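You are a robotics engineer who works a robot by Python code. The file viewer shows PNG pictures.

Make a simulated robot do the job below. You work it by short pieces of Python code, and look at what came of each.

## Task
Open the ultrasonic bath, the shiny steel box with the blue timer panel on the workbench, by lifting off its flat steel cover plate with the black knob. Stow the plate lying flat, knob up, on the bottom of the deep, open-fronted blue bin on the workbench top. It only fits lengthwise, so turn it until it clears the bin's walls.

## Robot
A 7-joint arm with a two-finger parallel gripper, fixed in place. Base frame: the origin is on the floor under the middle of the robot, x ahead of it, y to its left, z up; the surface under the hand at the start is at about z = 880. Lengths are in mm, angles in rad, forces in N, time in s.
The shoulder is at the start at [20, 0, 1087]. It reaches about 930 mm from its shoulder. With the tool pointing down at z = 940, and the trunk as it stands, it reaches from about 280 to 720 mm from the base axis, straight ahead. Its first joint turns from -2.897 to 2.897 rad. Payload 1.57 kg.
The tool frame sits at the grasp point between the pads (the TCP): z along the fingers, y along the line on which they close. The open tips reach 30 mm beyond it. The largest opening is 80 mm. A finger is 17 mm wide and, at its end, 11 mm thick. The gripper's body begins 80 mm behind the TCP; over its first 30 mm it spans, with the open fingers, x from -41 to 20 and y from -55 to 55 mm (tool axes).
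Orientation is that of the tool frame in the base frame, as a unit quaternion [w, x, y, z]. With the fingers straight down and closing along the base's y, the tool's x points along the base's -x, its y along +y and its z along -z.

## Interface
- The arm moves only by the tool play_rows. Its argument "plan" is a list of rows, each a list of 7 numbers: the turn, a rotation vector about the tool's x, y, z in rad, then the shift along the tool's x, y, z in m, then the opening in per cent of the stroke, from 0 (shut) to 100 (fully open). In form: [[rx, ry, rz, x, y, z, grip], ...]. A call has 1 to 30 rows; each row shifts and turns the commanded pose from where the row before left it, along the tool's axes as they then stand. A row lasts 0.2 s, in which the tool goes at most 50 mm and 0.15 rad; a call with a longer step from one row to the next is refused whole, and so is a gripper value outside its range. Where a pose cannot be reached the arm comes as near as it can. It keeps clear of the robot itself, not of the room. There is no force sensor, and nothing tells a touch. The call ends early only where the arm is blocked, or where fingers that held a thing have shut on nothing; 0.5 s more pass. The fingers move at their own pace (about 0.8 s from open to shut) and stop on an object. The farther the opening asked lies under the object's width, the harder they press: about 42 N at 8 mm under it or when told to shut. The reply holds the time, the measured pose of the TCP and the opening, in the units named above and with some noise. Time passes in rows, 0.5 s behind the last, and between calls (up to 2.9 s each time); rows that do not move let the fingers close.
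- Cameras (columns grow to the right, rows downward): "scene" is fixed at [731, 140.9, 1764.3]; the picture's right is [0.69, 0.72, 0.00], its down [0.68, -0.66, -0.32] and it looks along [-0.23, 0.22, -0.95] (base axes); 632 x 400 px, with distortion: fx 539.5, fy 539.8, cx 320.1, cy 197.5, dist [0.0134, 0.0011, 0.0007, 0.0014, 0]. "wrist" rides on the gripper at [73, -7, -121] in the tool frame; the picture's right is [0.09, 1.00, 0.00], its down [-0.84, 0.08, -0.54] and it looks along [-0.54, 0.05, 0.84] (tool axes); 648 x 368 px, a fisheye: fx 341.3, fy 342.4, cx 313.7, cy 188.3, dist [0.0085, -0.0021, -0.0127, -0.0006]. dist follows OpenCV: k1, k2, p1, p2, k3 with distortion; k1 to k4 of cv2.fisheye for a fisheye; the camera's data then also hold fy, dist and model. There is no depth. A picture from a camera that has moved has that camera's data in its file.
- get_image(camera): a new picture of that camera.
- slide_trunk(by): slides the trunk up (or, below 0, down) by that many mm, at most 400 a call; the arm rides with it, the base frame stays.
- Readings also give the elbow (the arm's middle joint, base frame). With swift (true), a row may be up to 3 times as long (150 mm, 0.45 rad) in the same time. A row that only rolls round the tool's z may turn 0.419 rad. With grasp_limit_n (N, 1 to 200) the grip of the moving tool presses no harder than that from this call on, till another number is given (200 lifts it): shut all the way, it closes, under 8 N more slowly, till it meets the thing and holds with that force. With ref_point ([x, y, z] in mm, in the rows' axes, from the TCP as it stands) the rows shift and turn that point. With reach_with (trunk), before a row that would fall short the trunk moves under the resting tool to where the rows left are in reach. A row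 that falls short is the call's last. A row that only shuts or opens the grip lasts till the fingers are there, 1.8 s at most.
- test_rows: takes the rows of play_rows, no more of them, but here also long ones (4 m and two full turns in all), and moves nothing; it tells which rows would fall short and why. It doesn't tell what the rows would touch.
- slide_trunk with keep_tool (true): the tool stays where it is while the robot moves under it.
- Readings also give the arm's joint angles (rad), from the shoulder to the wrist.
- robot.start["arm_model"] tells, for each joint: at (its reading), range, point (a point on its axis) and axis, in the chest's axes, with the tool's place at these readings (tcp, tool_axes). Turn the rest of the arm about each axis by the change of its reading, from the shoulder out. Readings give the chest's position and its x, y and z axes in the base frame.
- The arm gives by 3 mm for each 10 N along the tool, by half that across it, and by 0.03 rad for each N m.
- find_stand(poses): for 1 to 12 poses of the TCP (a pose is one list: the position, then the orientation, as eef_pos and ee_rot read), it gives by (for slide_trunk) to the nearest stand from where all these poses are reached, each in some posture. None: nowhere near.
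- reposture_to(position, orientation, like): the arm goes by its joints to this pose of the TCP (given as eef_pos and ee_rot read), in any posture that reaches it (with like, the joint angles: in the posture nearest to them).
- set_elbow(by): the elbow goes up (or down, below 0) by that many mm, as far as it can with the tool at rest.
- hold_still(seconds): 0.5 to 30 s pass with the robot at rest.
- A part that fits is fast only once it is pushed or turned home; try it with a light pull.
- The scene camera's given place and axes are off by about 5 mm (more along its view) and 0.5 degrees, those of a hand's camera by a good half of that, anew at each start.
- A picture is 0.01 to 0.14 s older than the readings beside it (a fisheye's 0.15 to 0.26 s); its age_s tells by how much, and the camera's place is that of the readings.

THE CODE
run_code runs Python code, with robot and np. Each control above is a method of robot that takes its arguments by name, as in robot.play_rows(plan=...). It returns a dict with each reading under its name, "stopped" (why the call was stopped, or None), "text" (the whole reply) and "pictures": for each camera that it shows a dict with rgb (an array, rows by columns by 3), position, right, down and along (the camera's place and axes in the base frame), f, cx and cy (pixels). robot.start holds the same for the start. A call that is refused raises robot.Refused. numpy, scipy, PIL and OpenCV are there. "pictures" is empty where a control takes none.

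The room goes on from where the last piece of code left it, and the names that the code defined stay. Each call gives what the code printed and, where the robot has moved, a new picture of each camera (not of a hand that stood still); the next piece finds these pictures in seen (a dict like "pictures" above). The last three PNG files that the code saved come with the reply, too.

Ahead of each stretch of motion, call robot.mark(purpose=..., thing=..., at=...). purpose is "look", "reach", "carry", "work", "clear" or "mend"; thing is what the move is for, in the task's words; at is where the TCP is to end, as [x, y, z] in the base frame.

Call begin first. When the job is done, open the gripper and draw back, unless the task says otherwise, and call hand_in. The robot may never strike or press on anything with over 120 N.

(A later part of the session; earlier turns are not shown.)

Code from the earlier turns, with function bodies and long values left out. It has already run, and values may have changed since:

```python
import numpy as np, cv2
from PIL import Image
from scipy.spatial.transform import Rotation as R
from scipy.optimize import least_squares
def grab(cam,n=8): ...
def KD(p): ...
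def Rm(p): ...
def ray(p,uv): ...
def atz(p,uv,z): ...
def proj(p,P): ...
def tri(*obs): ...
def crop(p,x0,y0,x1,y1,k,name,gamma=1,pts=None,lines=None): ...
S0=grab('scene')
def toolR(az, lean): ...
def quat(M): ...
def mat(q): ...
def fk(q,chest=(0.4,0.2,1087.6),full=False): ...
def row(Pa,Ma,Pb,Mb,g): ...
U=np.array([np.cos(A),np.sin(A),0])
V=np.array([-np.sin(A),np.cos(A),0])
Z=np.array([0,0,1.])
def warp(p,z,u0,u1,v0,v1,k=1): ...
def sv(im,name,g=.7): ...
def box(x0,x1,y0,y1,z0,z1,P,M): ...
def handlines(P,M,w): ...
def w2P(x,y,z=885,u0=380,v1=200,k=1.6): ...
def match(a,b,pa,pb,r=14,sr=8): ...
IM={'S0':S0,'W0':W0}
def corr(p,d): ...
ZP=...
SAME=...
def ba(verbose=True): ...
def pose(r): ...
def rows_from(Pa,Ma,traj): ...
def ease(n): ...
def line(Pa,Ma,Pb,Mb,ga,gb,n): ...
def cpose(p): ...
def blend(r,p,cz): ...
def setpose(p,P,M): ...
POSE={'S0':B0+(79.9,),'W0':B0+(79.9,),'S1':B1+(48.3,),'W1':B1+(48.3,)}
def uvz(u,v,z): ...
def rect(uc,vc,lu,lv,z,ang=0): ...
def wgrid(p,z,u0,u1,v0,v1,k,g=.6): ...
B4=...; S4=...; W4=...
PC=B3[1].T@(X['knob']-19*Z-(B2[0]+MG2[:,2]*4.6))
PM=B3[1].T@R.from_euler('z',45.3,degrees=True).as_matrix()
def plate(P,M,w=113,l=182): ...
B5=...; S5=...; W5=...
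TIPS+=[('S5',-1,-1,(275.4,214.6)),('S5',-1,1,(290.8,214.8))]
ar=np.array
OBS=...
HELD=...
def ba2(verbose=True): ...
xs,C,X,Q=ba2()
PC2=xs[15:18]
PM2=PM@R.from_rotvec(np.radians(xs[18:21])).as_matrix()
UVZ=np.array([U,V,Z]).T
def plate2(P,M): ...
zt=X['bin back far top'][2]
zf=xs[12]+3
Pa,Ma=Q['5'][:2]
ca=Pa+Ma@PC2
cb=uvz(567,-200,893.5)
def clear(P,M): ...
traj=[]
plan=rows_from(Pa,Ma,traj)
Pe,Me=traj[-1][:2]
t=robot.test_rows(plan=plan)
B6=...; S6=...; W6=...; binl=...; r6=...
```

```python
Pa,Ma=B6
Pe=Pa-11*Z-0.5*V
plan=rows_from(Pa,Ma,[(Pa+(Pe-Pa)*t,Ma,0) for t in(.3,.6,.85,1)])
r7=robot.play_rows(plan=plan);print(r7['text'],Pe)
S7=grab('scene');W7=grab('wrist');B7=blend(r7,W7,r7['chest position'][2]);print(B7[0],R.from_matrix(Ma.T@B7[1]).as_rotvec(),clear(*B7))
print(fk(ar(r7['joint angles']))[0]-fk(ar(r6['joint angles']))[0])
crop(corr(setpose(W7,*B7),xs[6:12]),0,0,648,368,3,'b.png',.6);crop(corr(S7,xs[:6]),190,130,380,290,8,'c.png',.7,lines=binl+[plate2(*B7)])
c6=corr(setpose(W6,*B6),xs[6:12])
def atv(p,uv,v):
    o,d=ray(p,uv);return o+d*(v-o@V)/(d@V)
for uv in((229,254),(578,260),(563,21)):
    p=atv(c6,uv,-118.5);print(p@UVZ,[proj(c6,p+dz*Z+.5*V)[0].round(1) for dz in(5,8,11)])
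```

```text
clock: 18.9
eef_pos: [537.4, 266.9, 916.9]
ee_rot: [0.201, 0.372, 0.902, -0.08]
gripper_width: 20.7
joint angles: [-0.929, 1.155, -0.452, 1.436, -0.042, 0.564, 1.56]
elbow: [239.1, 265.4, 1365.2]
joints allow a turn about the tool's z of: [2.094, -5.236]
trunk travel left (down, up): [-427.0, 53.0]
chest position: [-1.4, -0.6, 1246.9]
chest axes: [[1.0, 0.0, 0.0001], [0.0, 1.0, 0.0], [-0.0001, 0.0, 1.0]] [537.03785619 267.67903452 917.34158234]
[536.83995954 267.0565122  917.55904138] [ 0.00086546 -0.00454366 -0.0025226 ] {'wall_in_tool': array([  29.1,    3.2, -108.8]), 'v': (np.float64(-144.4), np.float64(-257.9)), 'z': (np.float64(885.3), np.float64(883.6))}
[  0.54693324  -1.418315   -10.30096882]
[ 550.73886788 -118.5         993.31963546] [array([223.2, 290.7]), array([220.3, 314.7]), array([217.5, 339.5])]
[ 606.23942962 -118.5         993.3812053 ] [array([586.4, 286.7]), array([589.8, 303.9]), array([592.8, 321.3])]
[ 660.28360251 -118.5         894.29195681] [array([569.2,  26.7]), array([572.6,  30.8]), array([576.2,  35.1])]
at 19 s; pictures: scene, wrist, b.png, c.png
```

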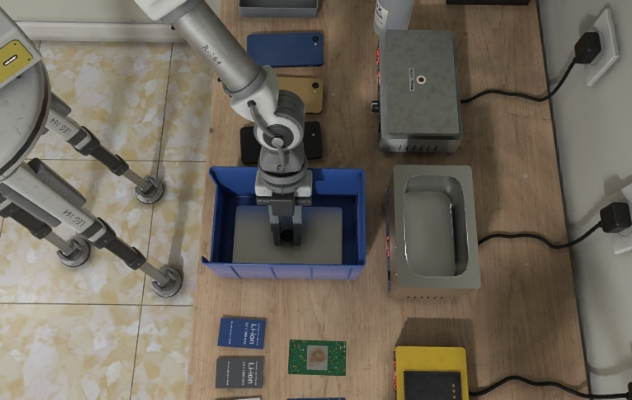

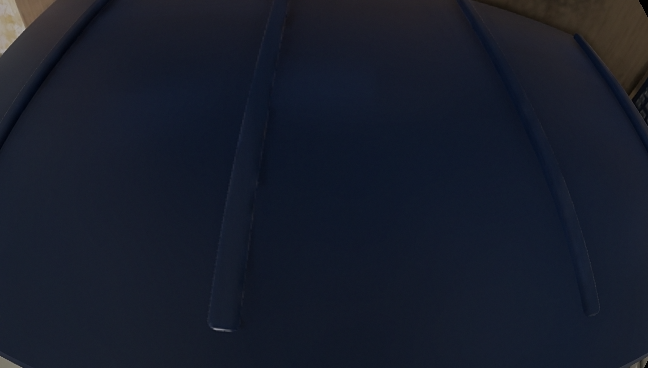

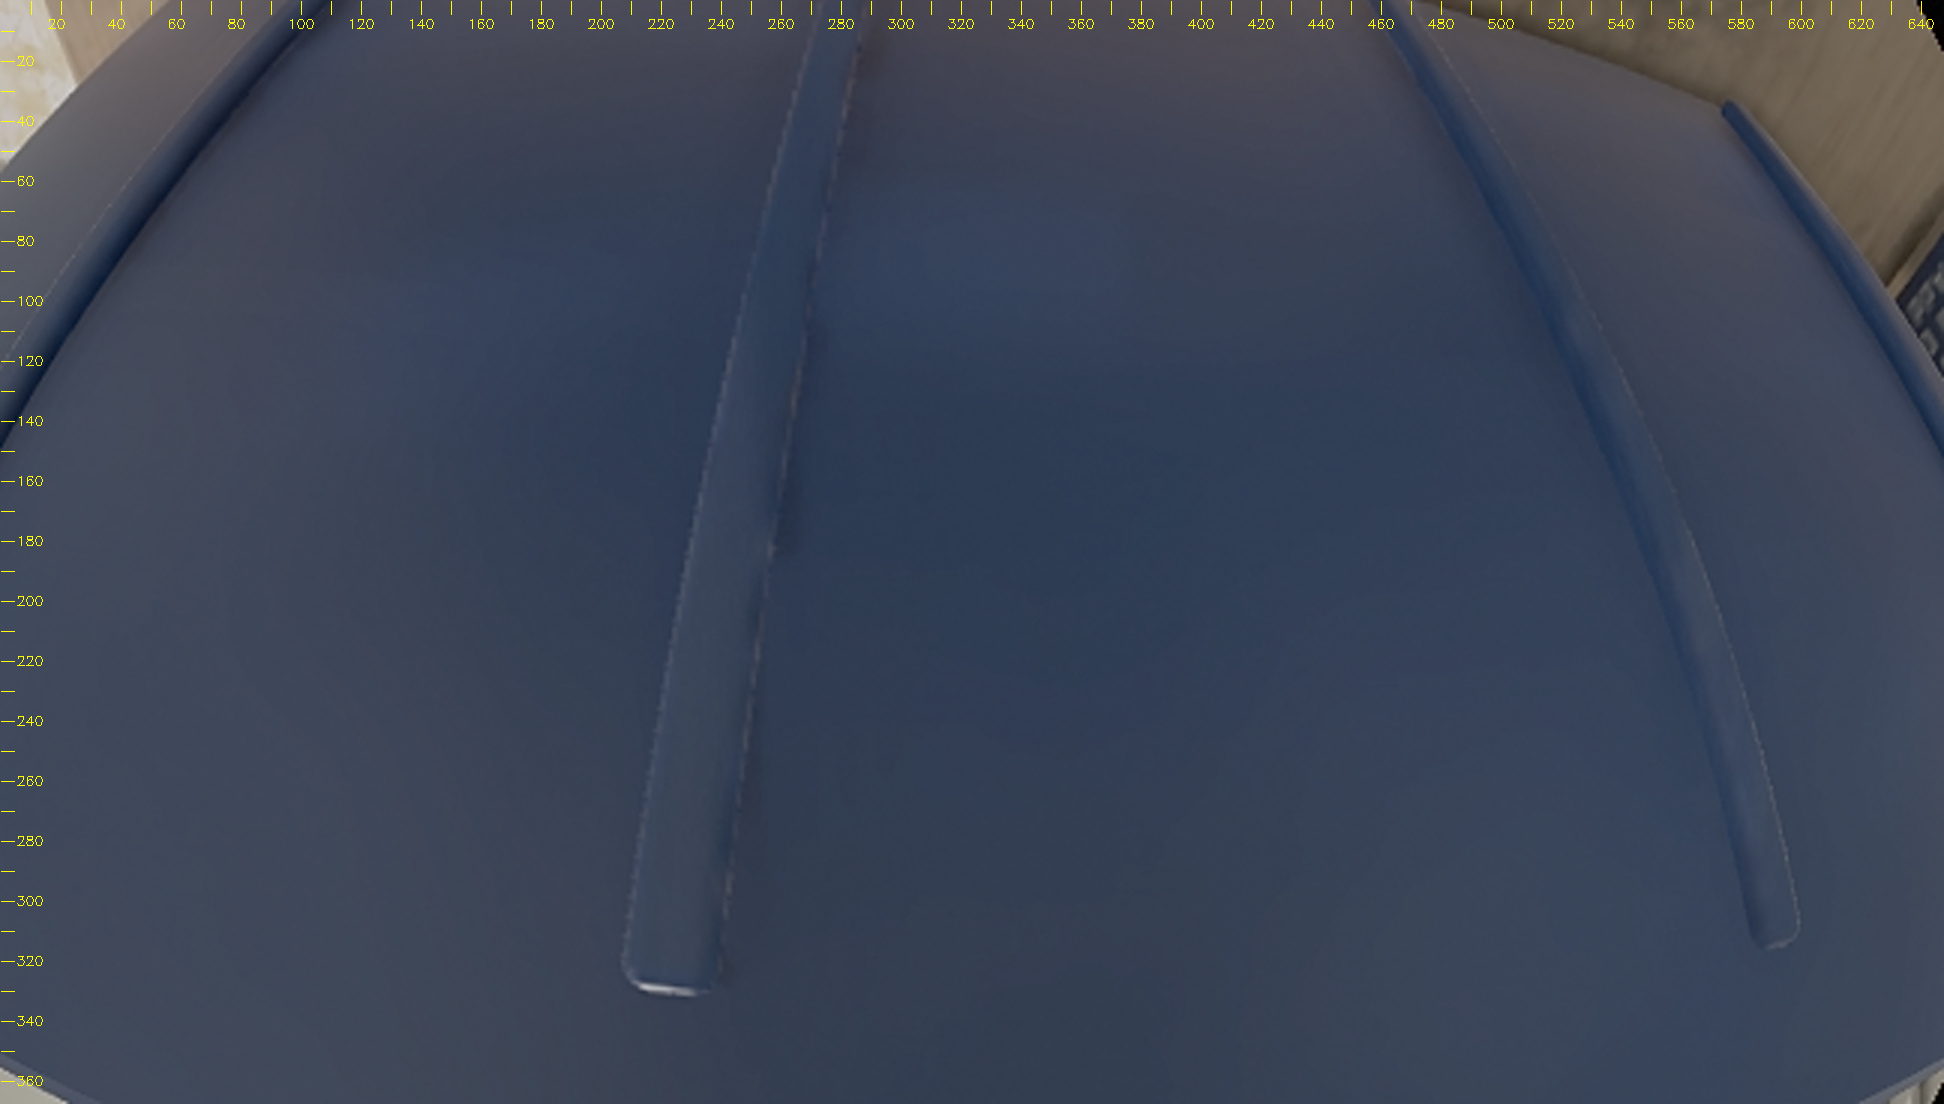

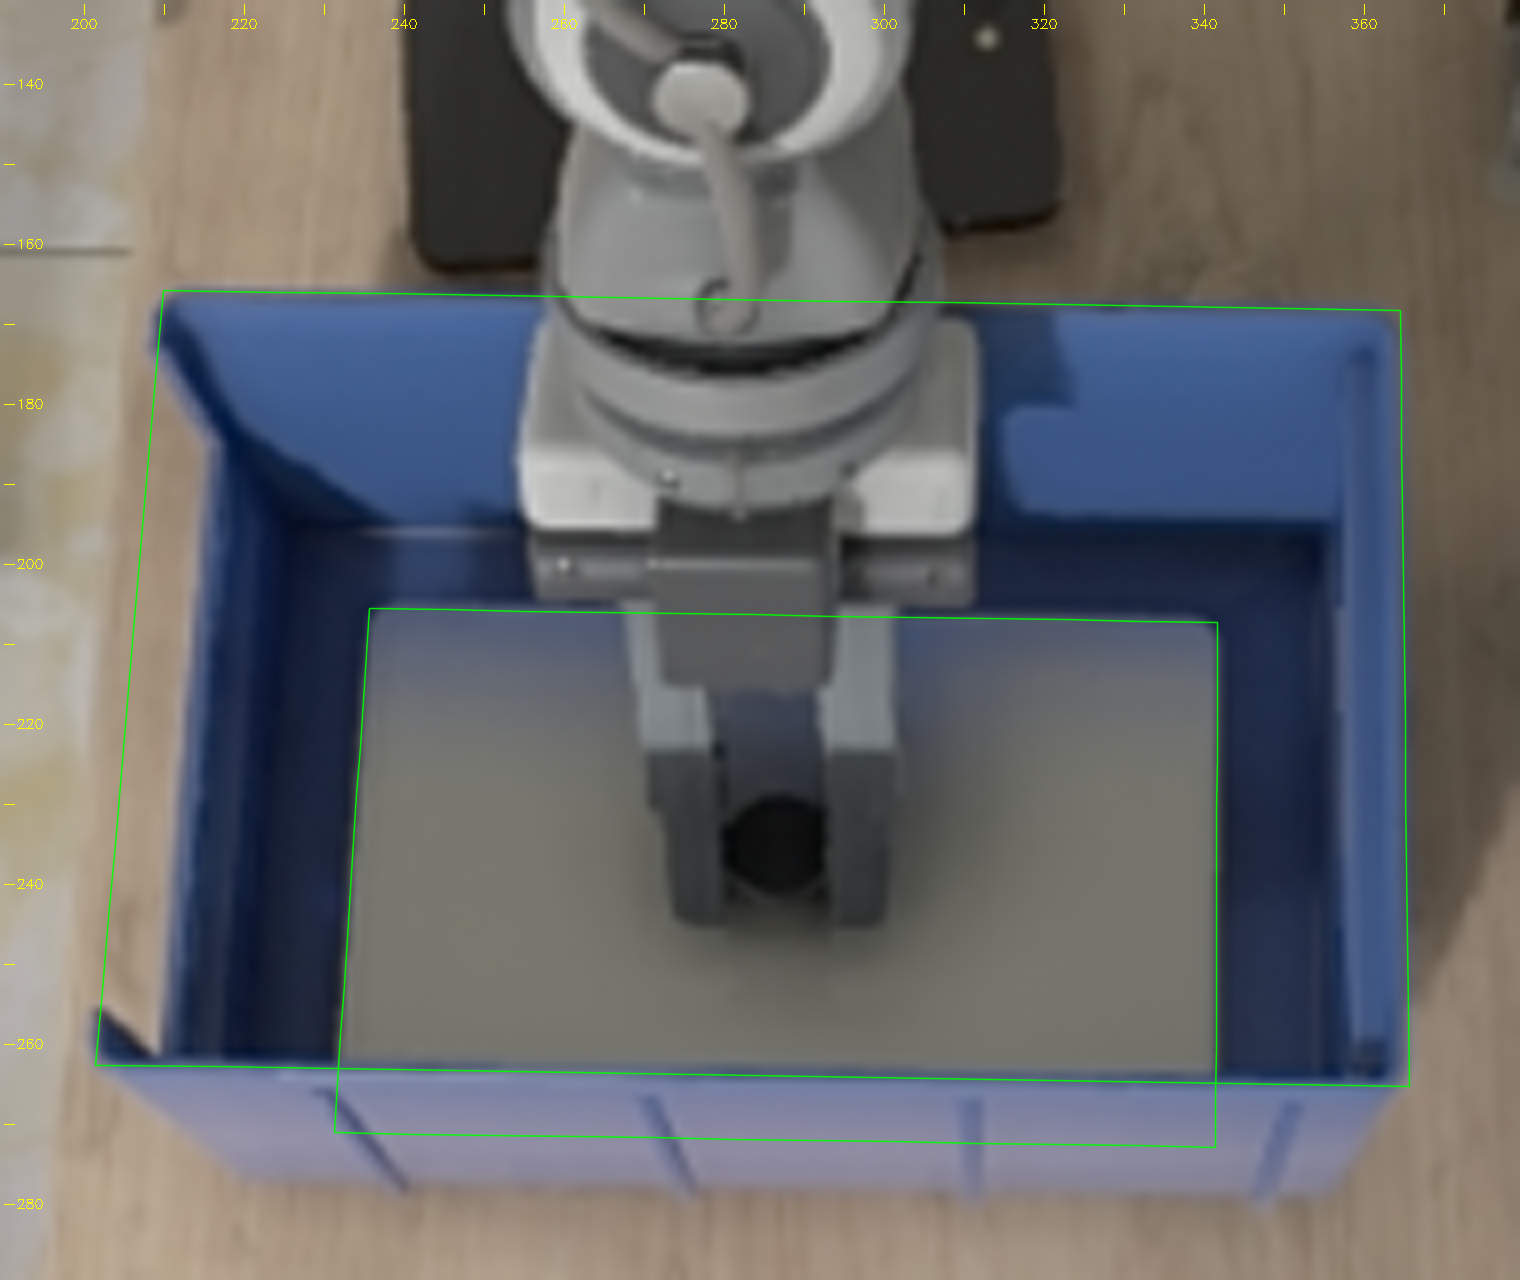

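```python
for nm,S,B in(('6',S6,B6),('7',S7,B7)):
    c=corr(S,xs[:6]);zc=(B[0]+B[1]@PC2)[2]+1
    im=warp(c,zc,622,650,-200,-135,1).mean(1);bl=(im[:,2]-im[:,0])/im.sum(1)
    vs=-135-np.arange(len(bl));print(nm,[(int(v),round(float(x),3)) for v,x in zip(vs[9:48:3],bl[9:48:3])])
    o=c['position'];print('level-mirror edge at v',-123.5-(1004-zc)*(-123.5-o@V)/(o[2]-zc+1004-zc))
c7=corr(setpose(W7,*B7),xs[6:12])
print([ (atv(c7,uv,v)@UVZ).round(1) for uv in((520,12),(560,28)) for v in(-122,-123.5)])
```

```text
6 [(-144, 0.112), (-147, 0.094), (-150, 0.077), (-153, 0.052), (-156, 0.031), (-159, 0.015), (-162, 0.006), (-165, -0.002), (-168, -0.012), (-171, -0.021), (-174, -0.027), (-177, -0.033), (-180, -0.036)]
level-mirror edge at v -156.5593345303671
7 [(-144, 0.274), (-147, 0.148), (-150, 0.129), (-153, 0.096), (-156, 0.064), (-159, 0.038), (-162, 0.025), (-165, 0.017), (-168, 0.005), (-171, -0.008), (-174, -0.018), (-177, -0.023), (-180, -0.029)]
level-mirror edge at v -159.07223476760623
[array([ 636.6, -122. ,  884.4]), array([ 639.3, -123.5,  880.6]), array([ 657.7, -122. ,  885.4]), array([ 661.1, -123.5,  881.6])]
at 19 s; pictures: none, as the robot has not moved
```

```python
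Pa,Ma=B7;Pd=Pa-1.5*Z
r8=robot.play_rows(plan=rows_from(Pa,Ma,[(Pd,Ma,0)]));print(r8['text'])
print(fk(ar(r8['joint angles']))[0]-fk(ar(r7['joint angles']))[0])
Pu=Pd+205*Z
robot.mark(purpose='clear',thing='steel cover plate',at=[float(v) for v in Pu])
plan=rows_from(Pd,Ma,[(Pd,Ma,55)]+line(Pd,Ma,Pu,Ma,55,100,10))
t=robot.test_rows(plan=plan);print(t['text'])
if 'every row' in t['text']:
    r9=robot.play_rows(plan=plan);print(r9['text'])
    S9=grab('scene');W9=grab('wrist');B9=blend(r9,W9,r9['chest position'][2])
    crop(corr(S9,xs[:6]),190,130,500,310,6,'a.png',.7,lines=binl+[plate2(*B7)]);crop(corr(setpose(W9,*B9),xs[6:12]),0,0,648,368,3,'b.png',.6,lines=[plate2(*B7)])
    d=np.abs(S9['rgb']*S0['rgb'].mean()/S9['rgb'].mean()-S0['rgb']);sv(cv2.resize(d*4,None,fx=2.5,fy=2.5),'c.png',1)
```

```text
clock: 19.2
eef_pos: [537.4, 267.0, 916.5]
ee_rot: [0.201, 0.372, 0.902, -0.08]
gripper_width: 20.7
joint angles: [-0.929, 1.155, -0.452, 1.436, -0.042, 0.564, 1.562]
elbow: [239.1, 265.4, 1365.2]
joints allow a turn about the tool's z of: [2.094, -5.236]
trunk travel left (down, up): [-427.0, 53.0]
chest position: [-1.4, -0.7, 1246.9]
chest axes: [[1.0, 0.0, 0.0002], [0.0, 1.0, 0.0001], [-0.0002, -0.0001, 1.0]]
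[0. 0. 0.]
every row is in reach
clock: 22.1
eef_pos: [536.6, 265.5, 1119.4]
ee_rot: [0.2, 0.376, 0.901, -0.077]
gripper_width: 79.4
joint angles: [-0.949, 0.768, -0.482, 1.485, -0.126, 0.86, 1.471]
elbow: [191.9, 212.2, 1484.0]
joints allow a turn about the tool's z of: [2.269, -5.061]
trunk travel left (down, up): [-427.0, 53.0]
chest position: [0.1, 0.3, 1246.8]
chest axes: [[1.0, 0.0, 0.0], [0.0, 1.0, 0.0], [0.0, 0.0, 1.0]]
at 22 s; pictures: scene, wrist, a.png, b.png, c.png
```

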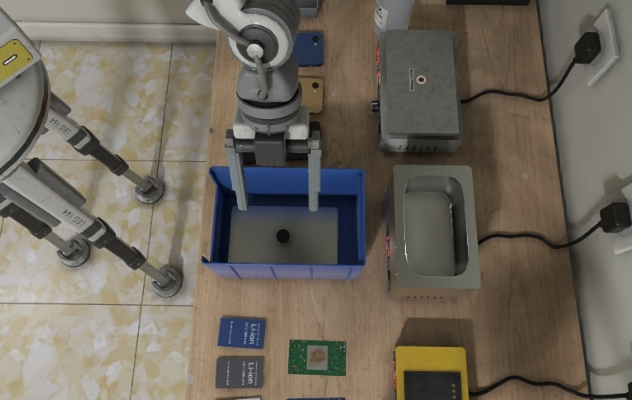

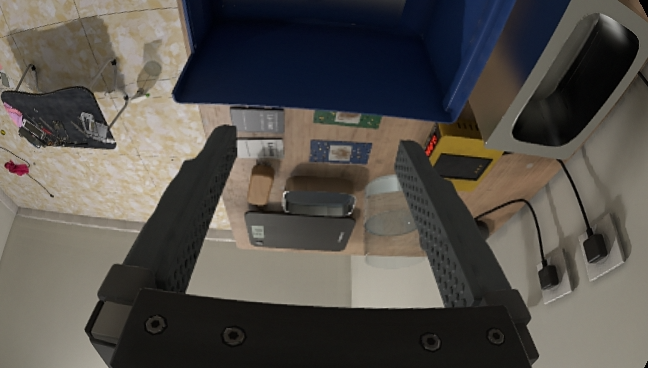

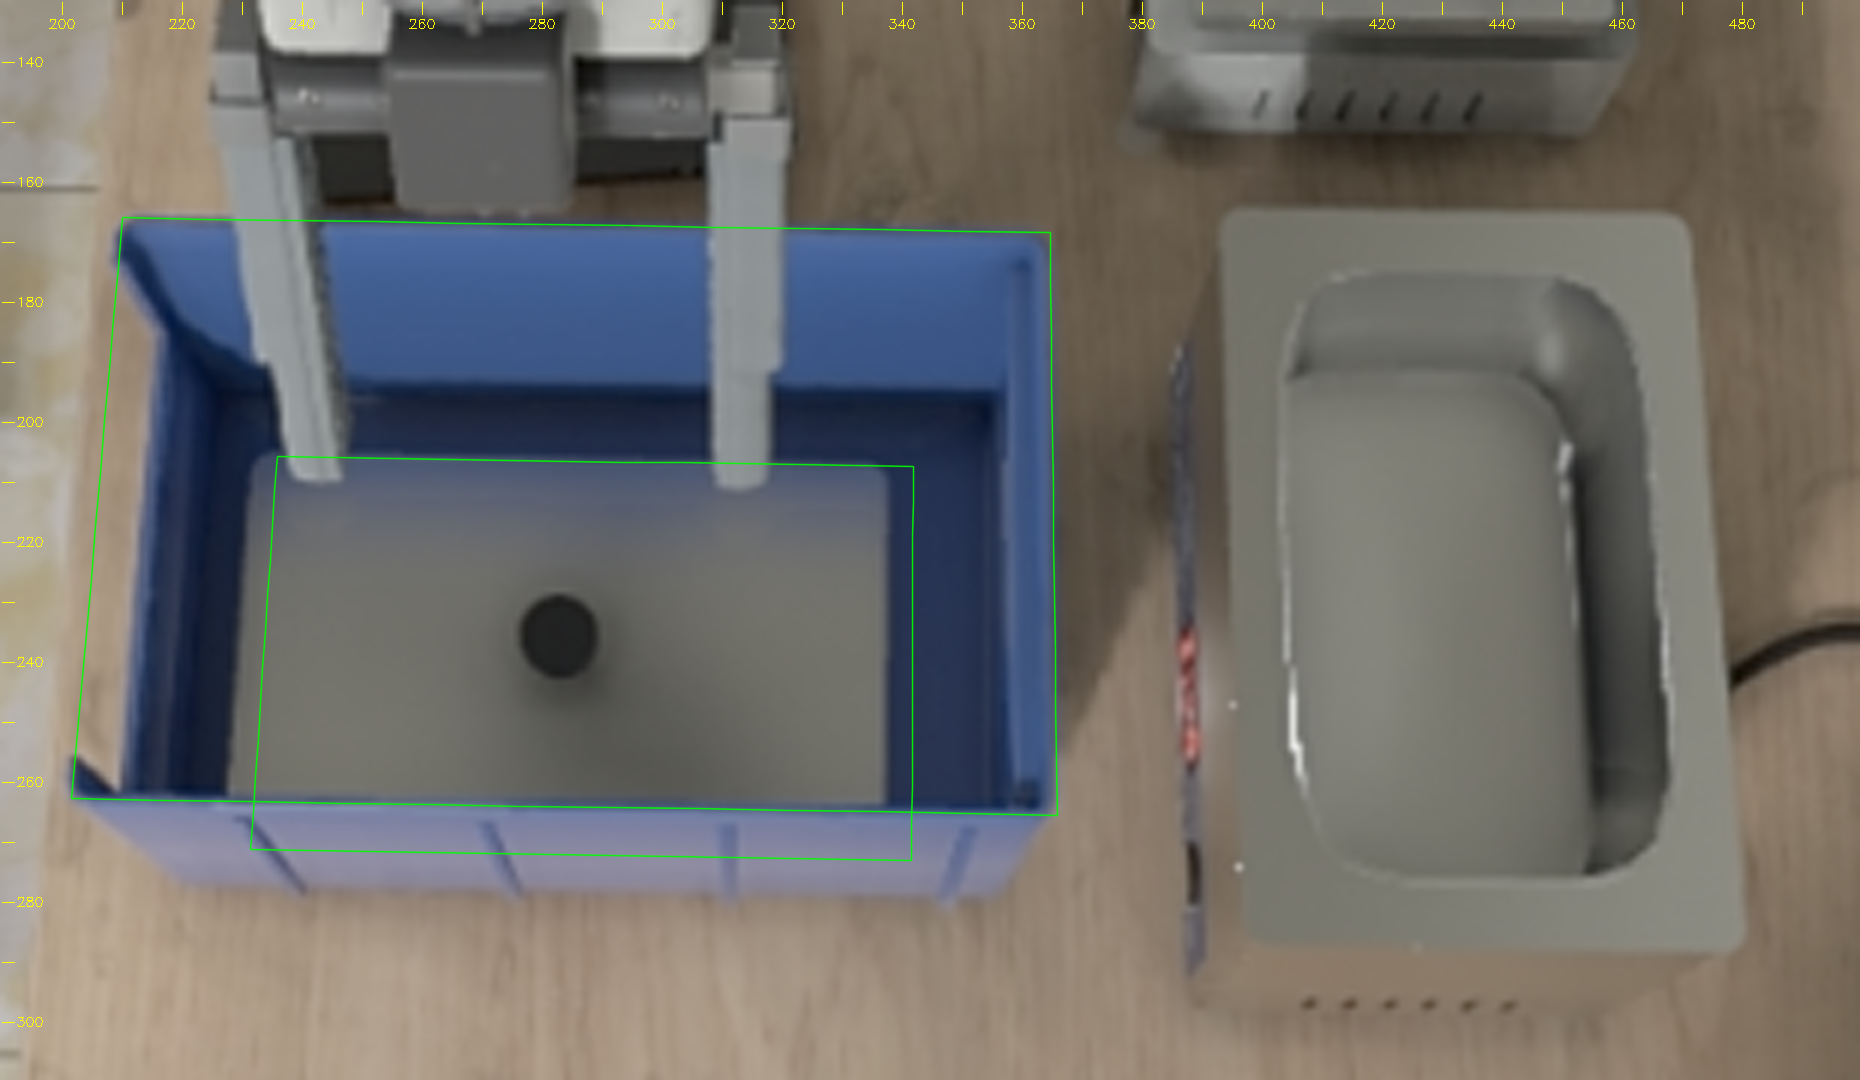

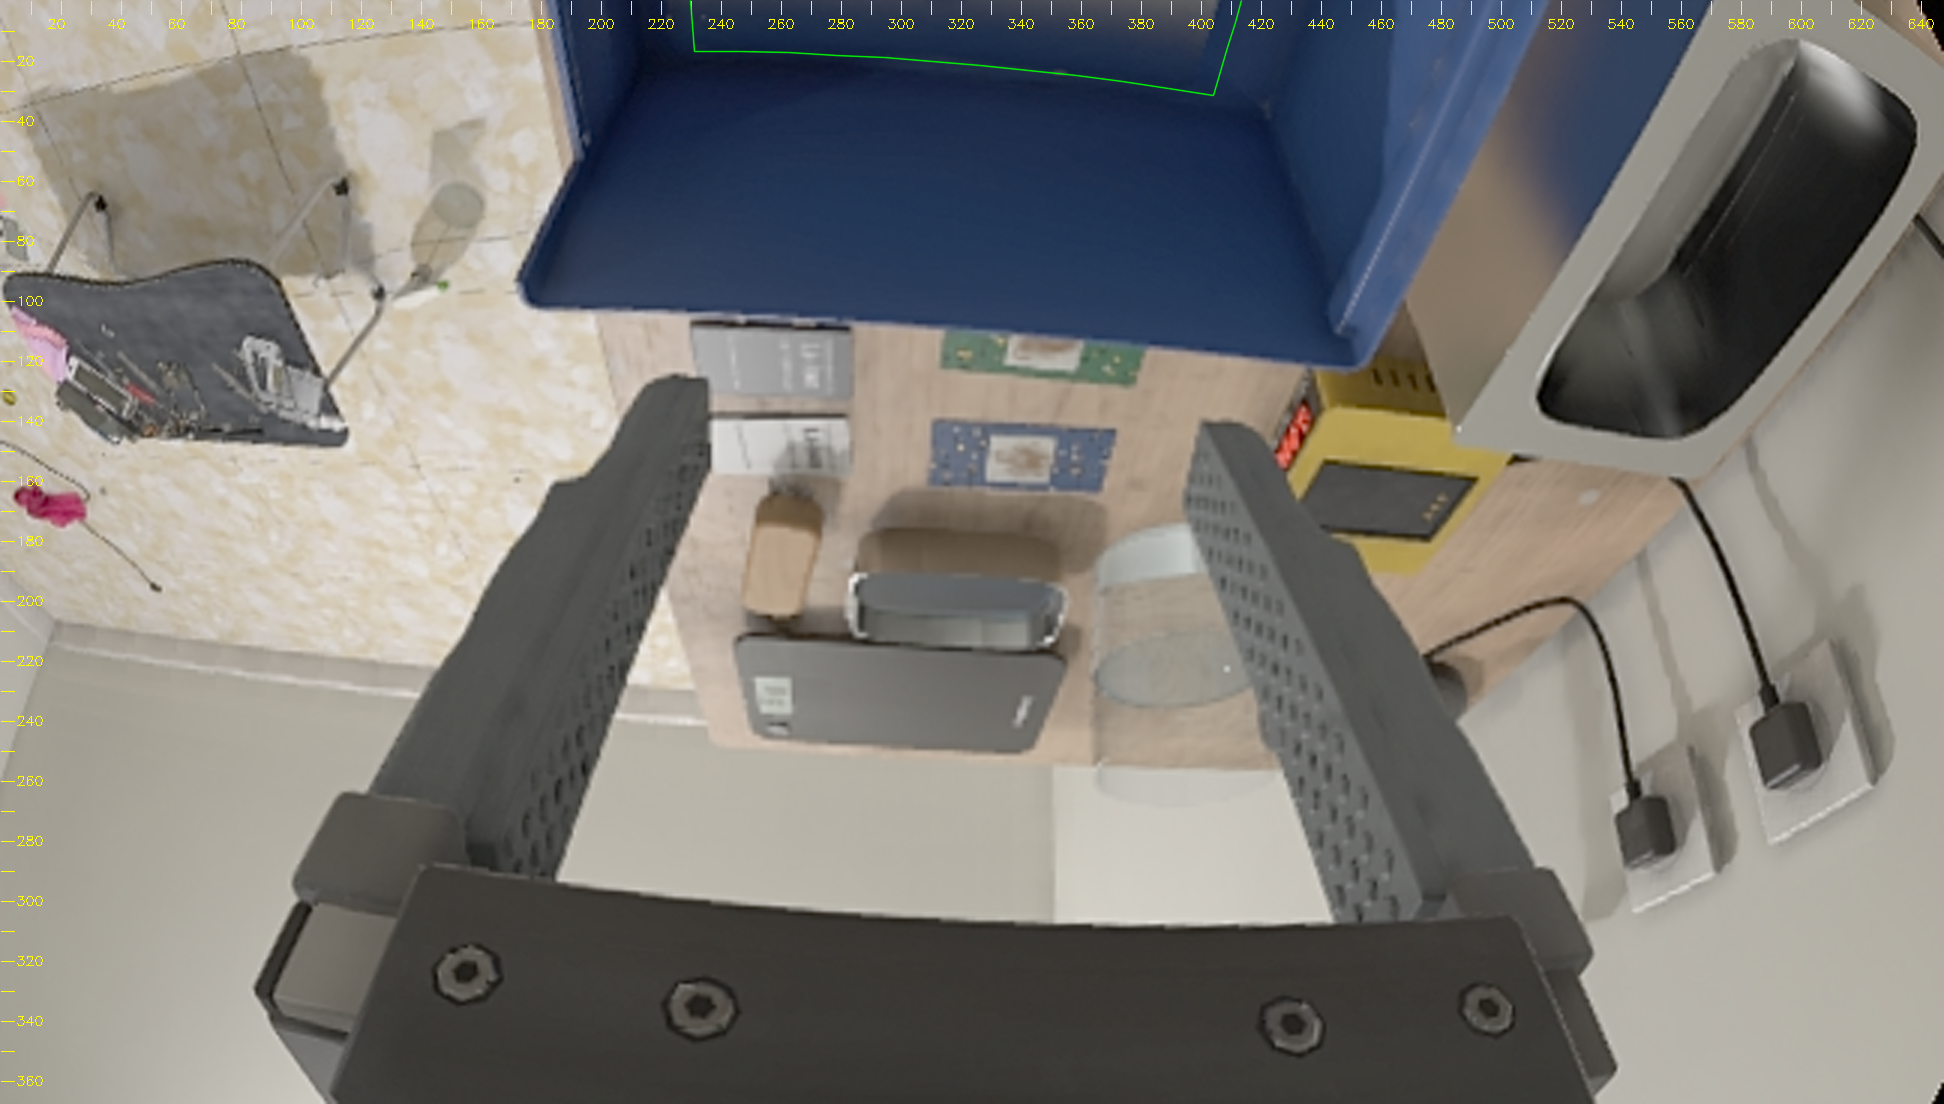

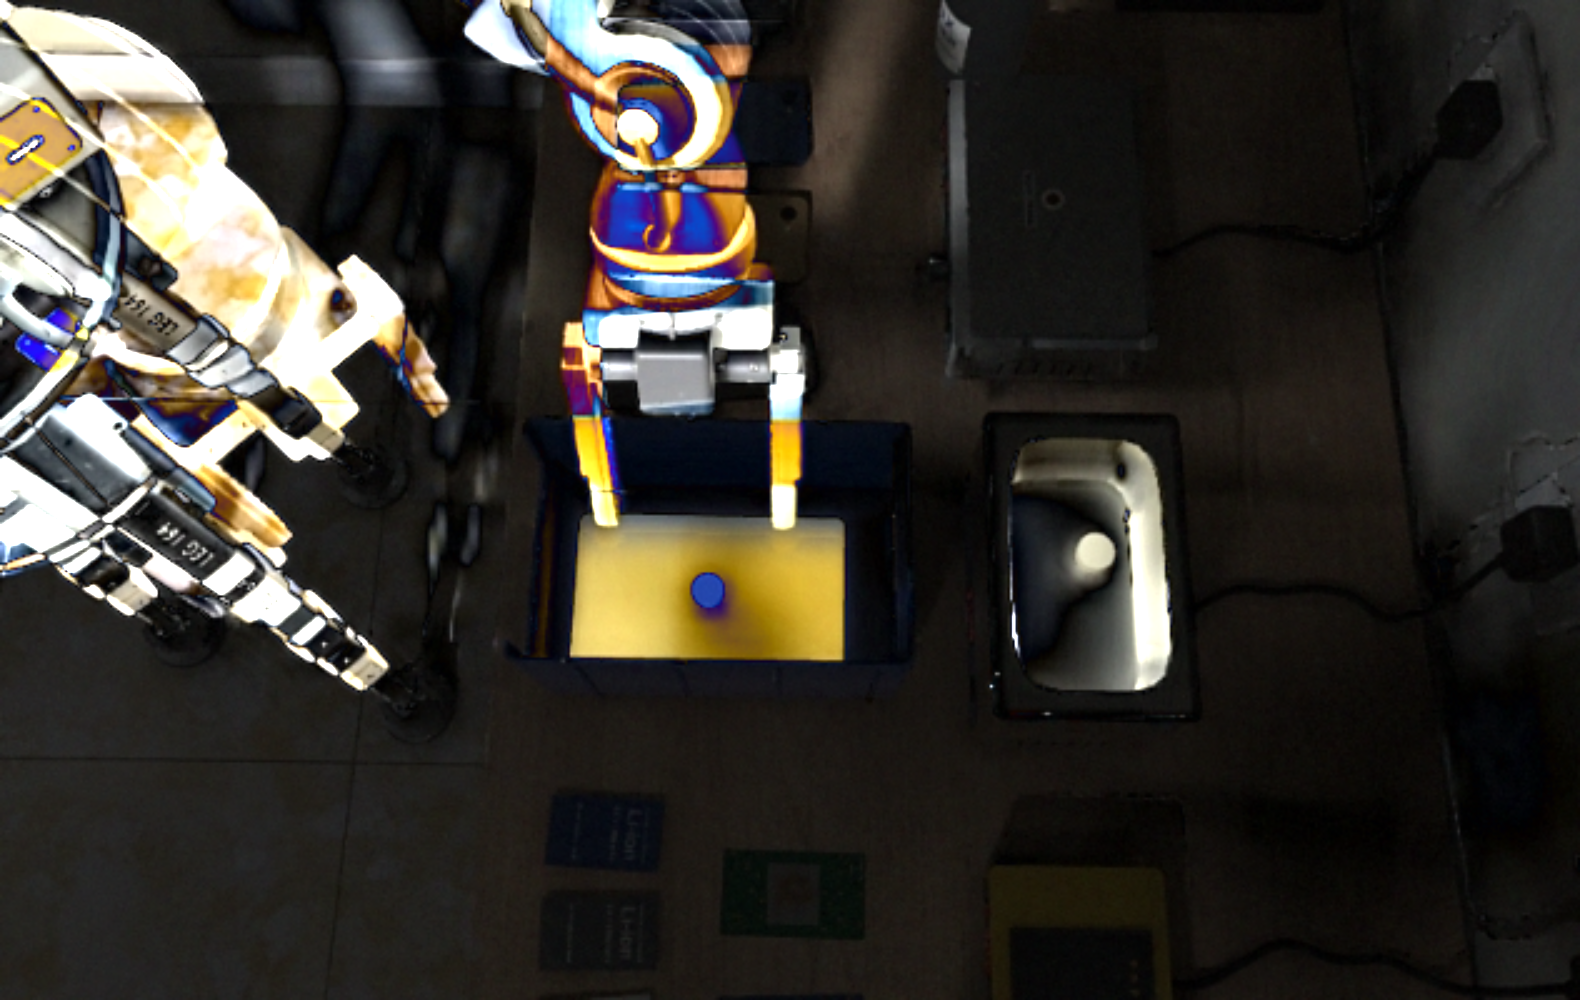

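```python
S10=grab('scene');W10=grab('wrist');c=corr(S10,xs[:6]);cw=corr(setpose(W10,*B9),xs[6:12])
def kc(S):
    g=S['rgb'][225:247,272:294].mean(2);w=np.clip(45-g,0,20);yy,xx=np.mgrid[225:247,272:294];return (xx*w).sum()/w.sum(),(yy*w).sum()/w.sum()
print(kc(S9),kc(S10),atz(c,kc(S10),903.5)@UVZ)
print([(atz(c,uv,884.5)@UVZ).round(1) for uv in((231.3,210),(227.7,260),(337.6,212),(337.3,260),(260,206),(325,207))])
pl=plate2(*B7)-7*U
Image.fromarray(np.hstack([wgrid(k,884.5,430,710,-290,-100,3.4,.5) for k in(c,cw)])).save('a.png')
crop(cw,190,0,450,70,7,'b.png',.45)
```

```text
(np.float64(283.04522403431235), np.float64(236.28337700600986)) (np.float64(283.0540793632214), np.float64(236.2944060764499)) [ 560.73960863 -202.18365499  903.5       ]
[array([ 470.3, -152.2,  884.5]), array([ 469.5, -238.3,  884.5]), array([ 650.7, -154.1,  884.5]), array([ 650. , -236.7,  884.5]), array([ 518.7, -144.6,  884.5]), array([ 629.3, -145.4,  884.5])]
at 22 s; pictures: a.png, b.png
```

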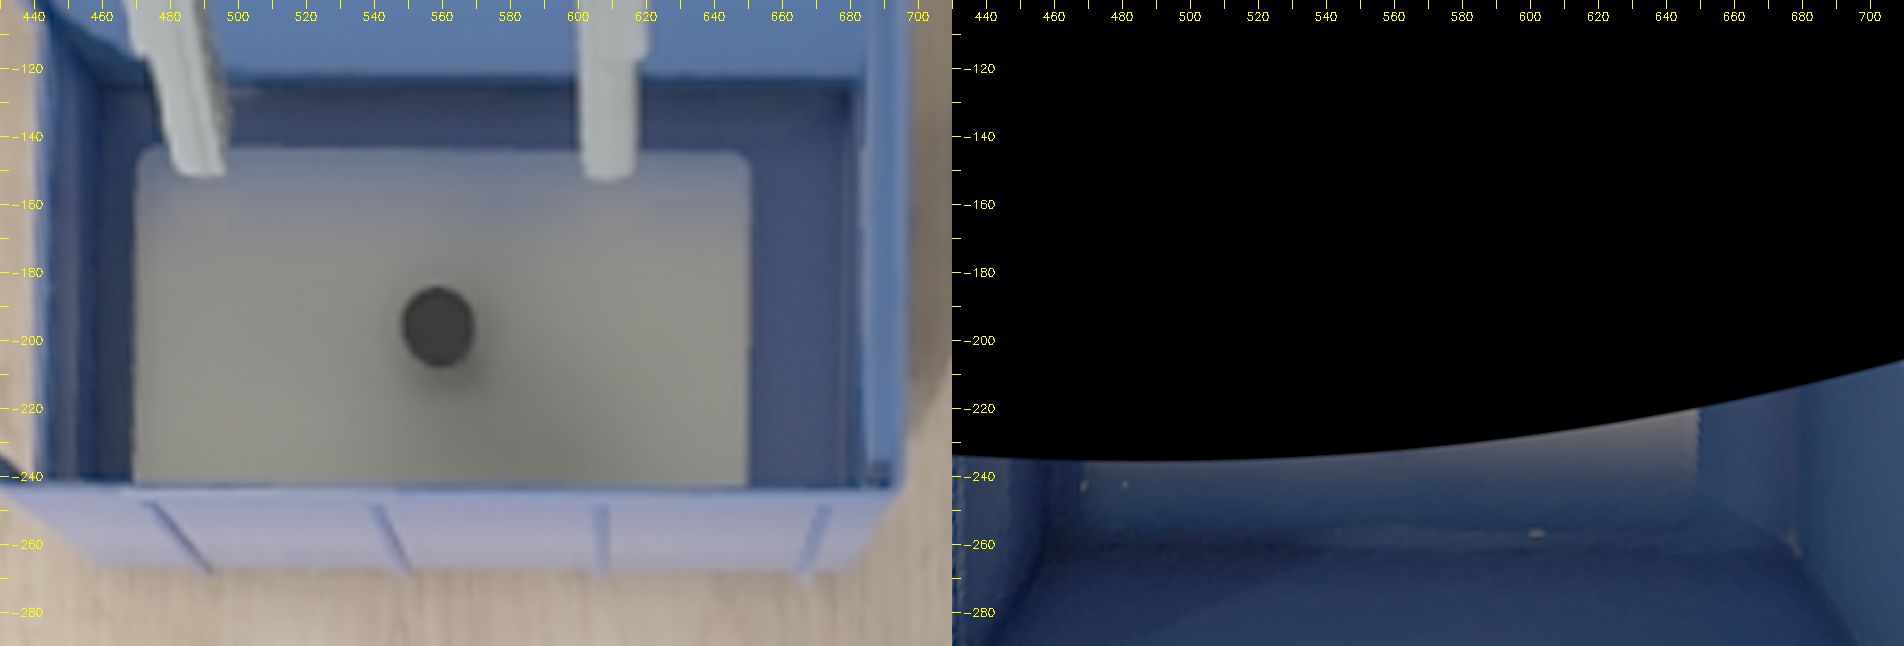

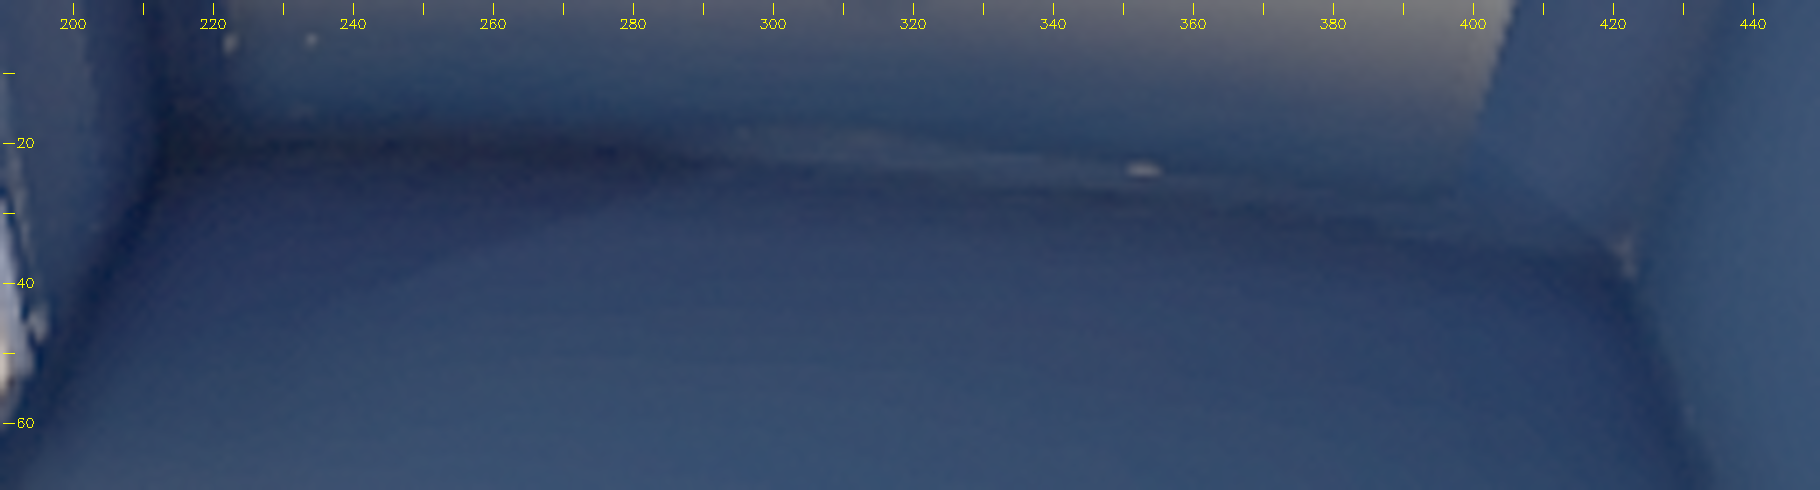

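Request:
hand_in()

```text
Handed in.
```

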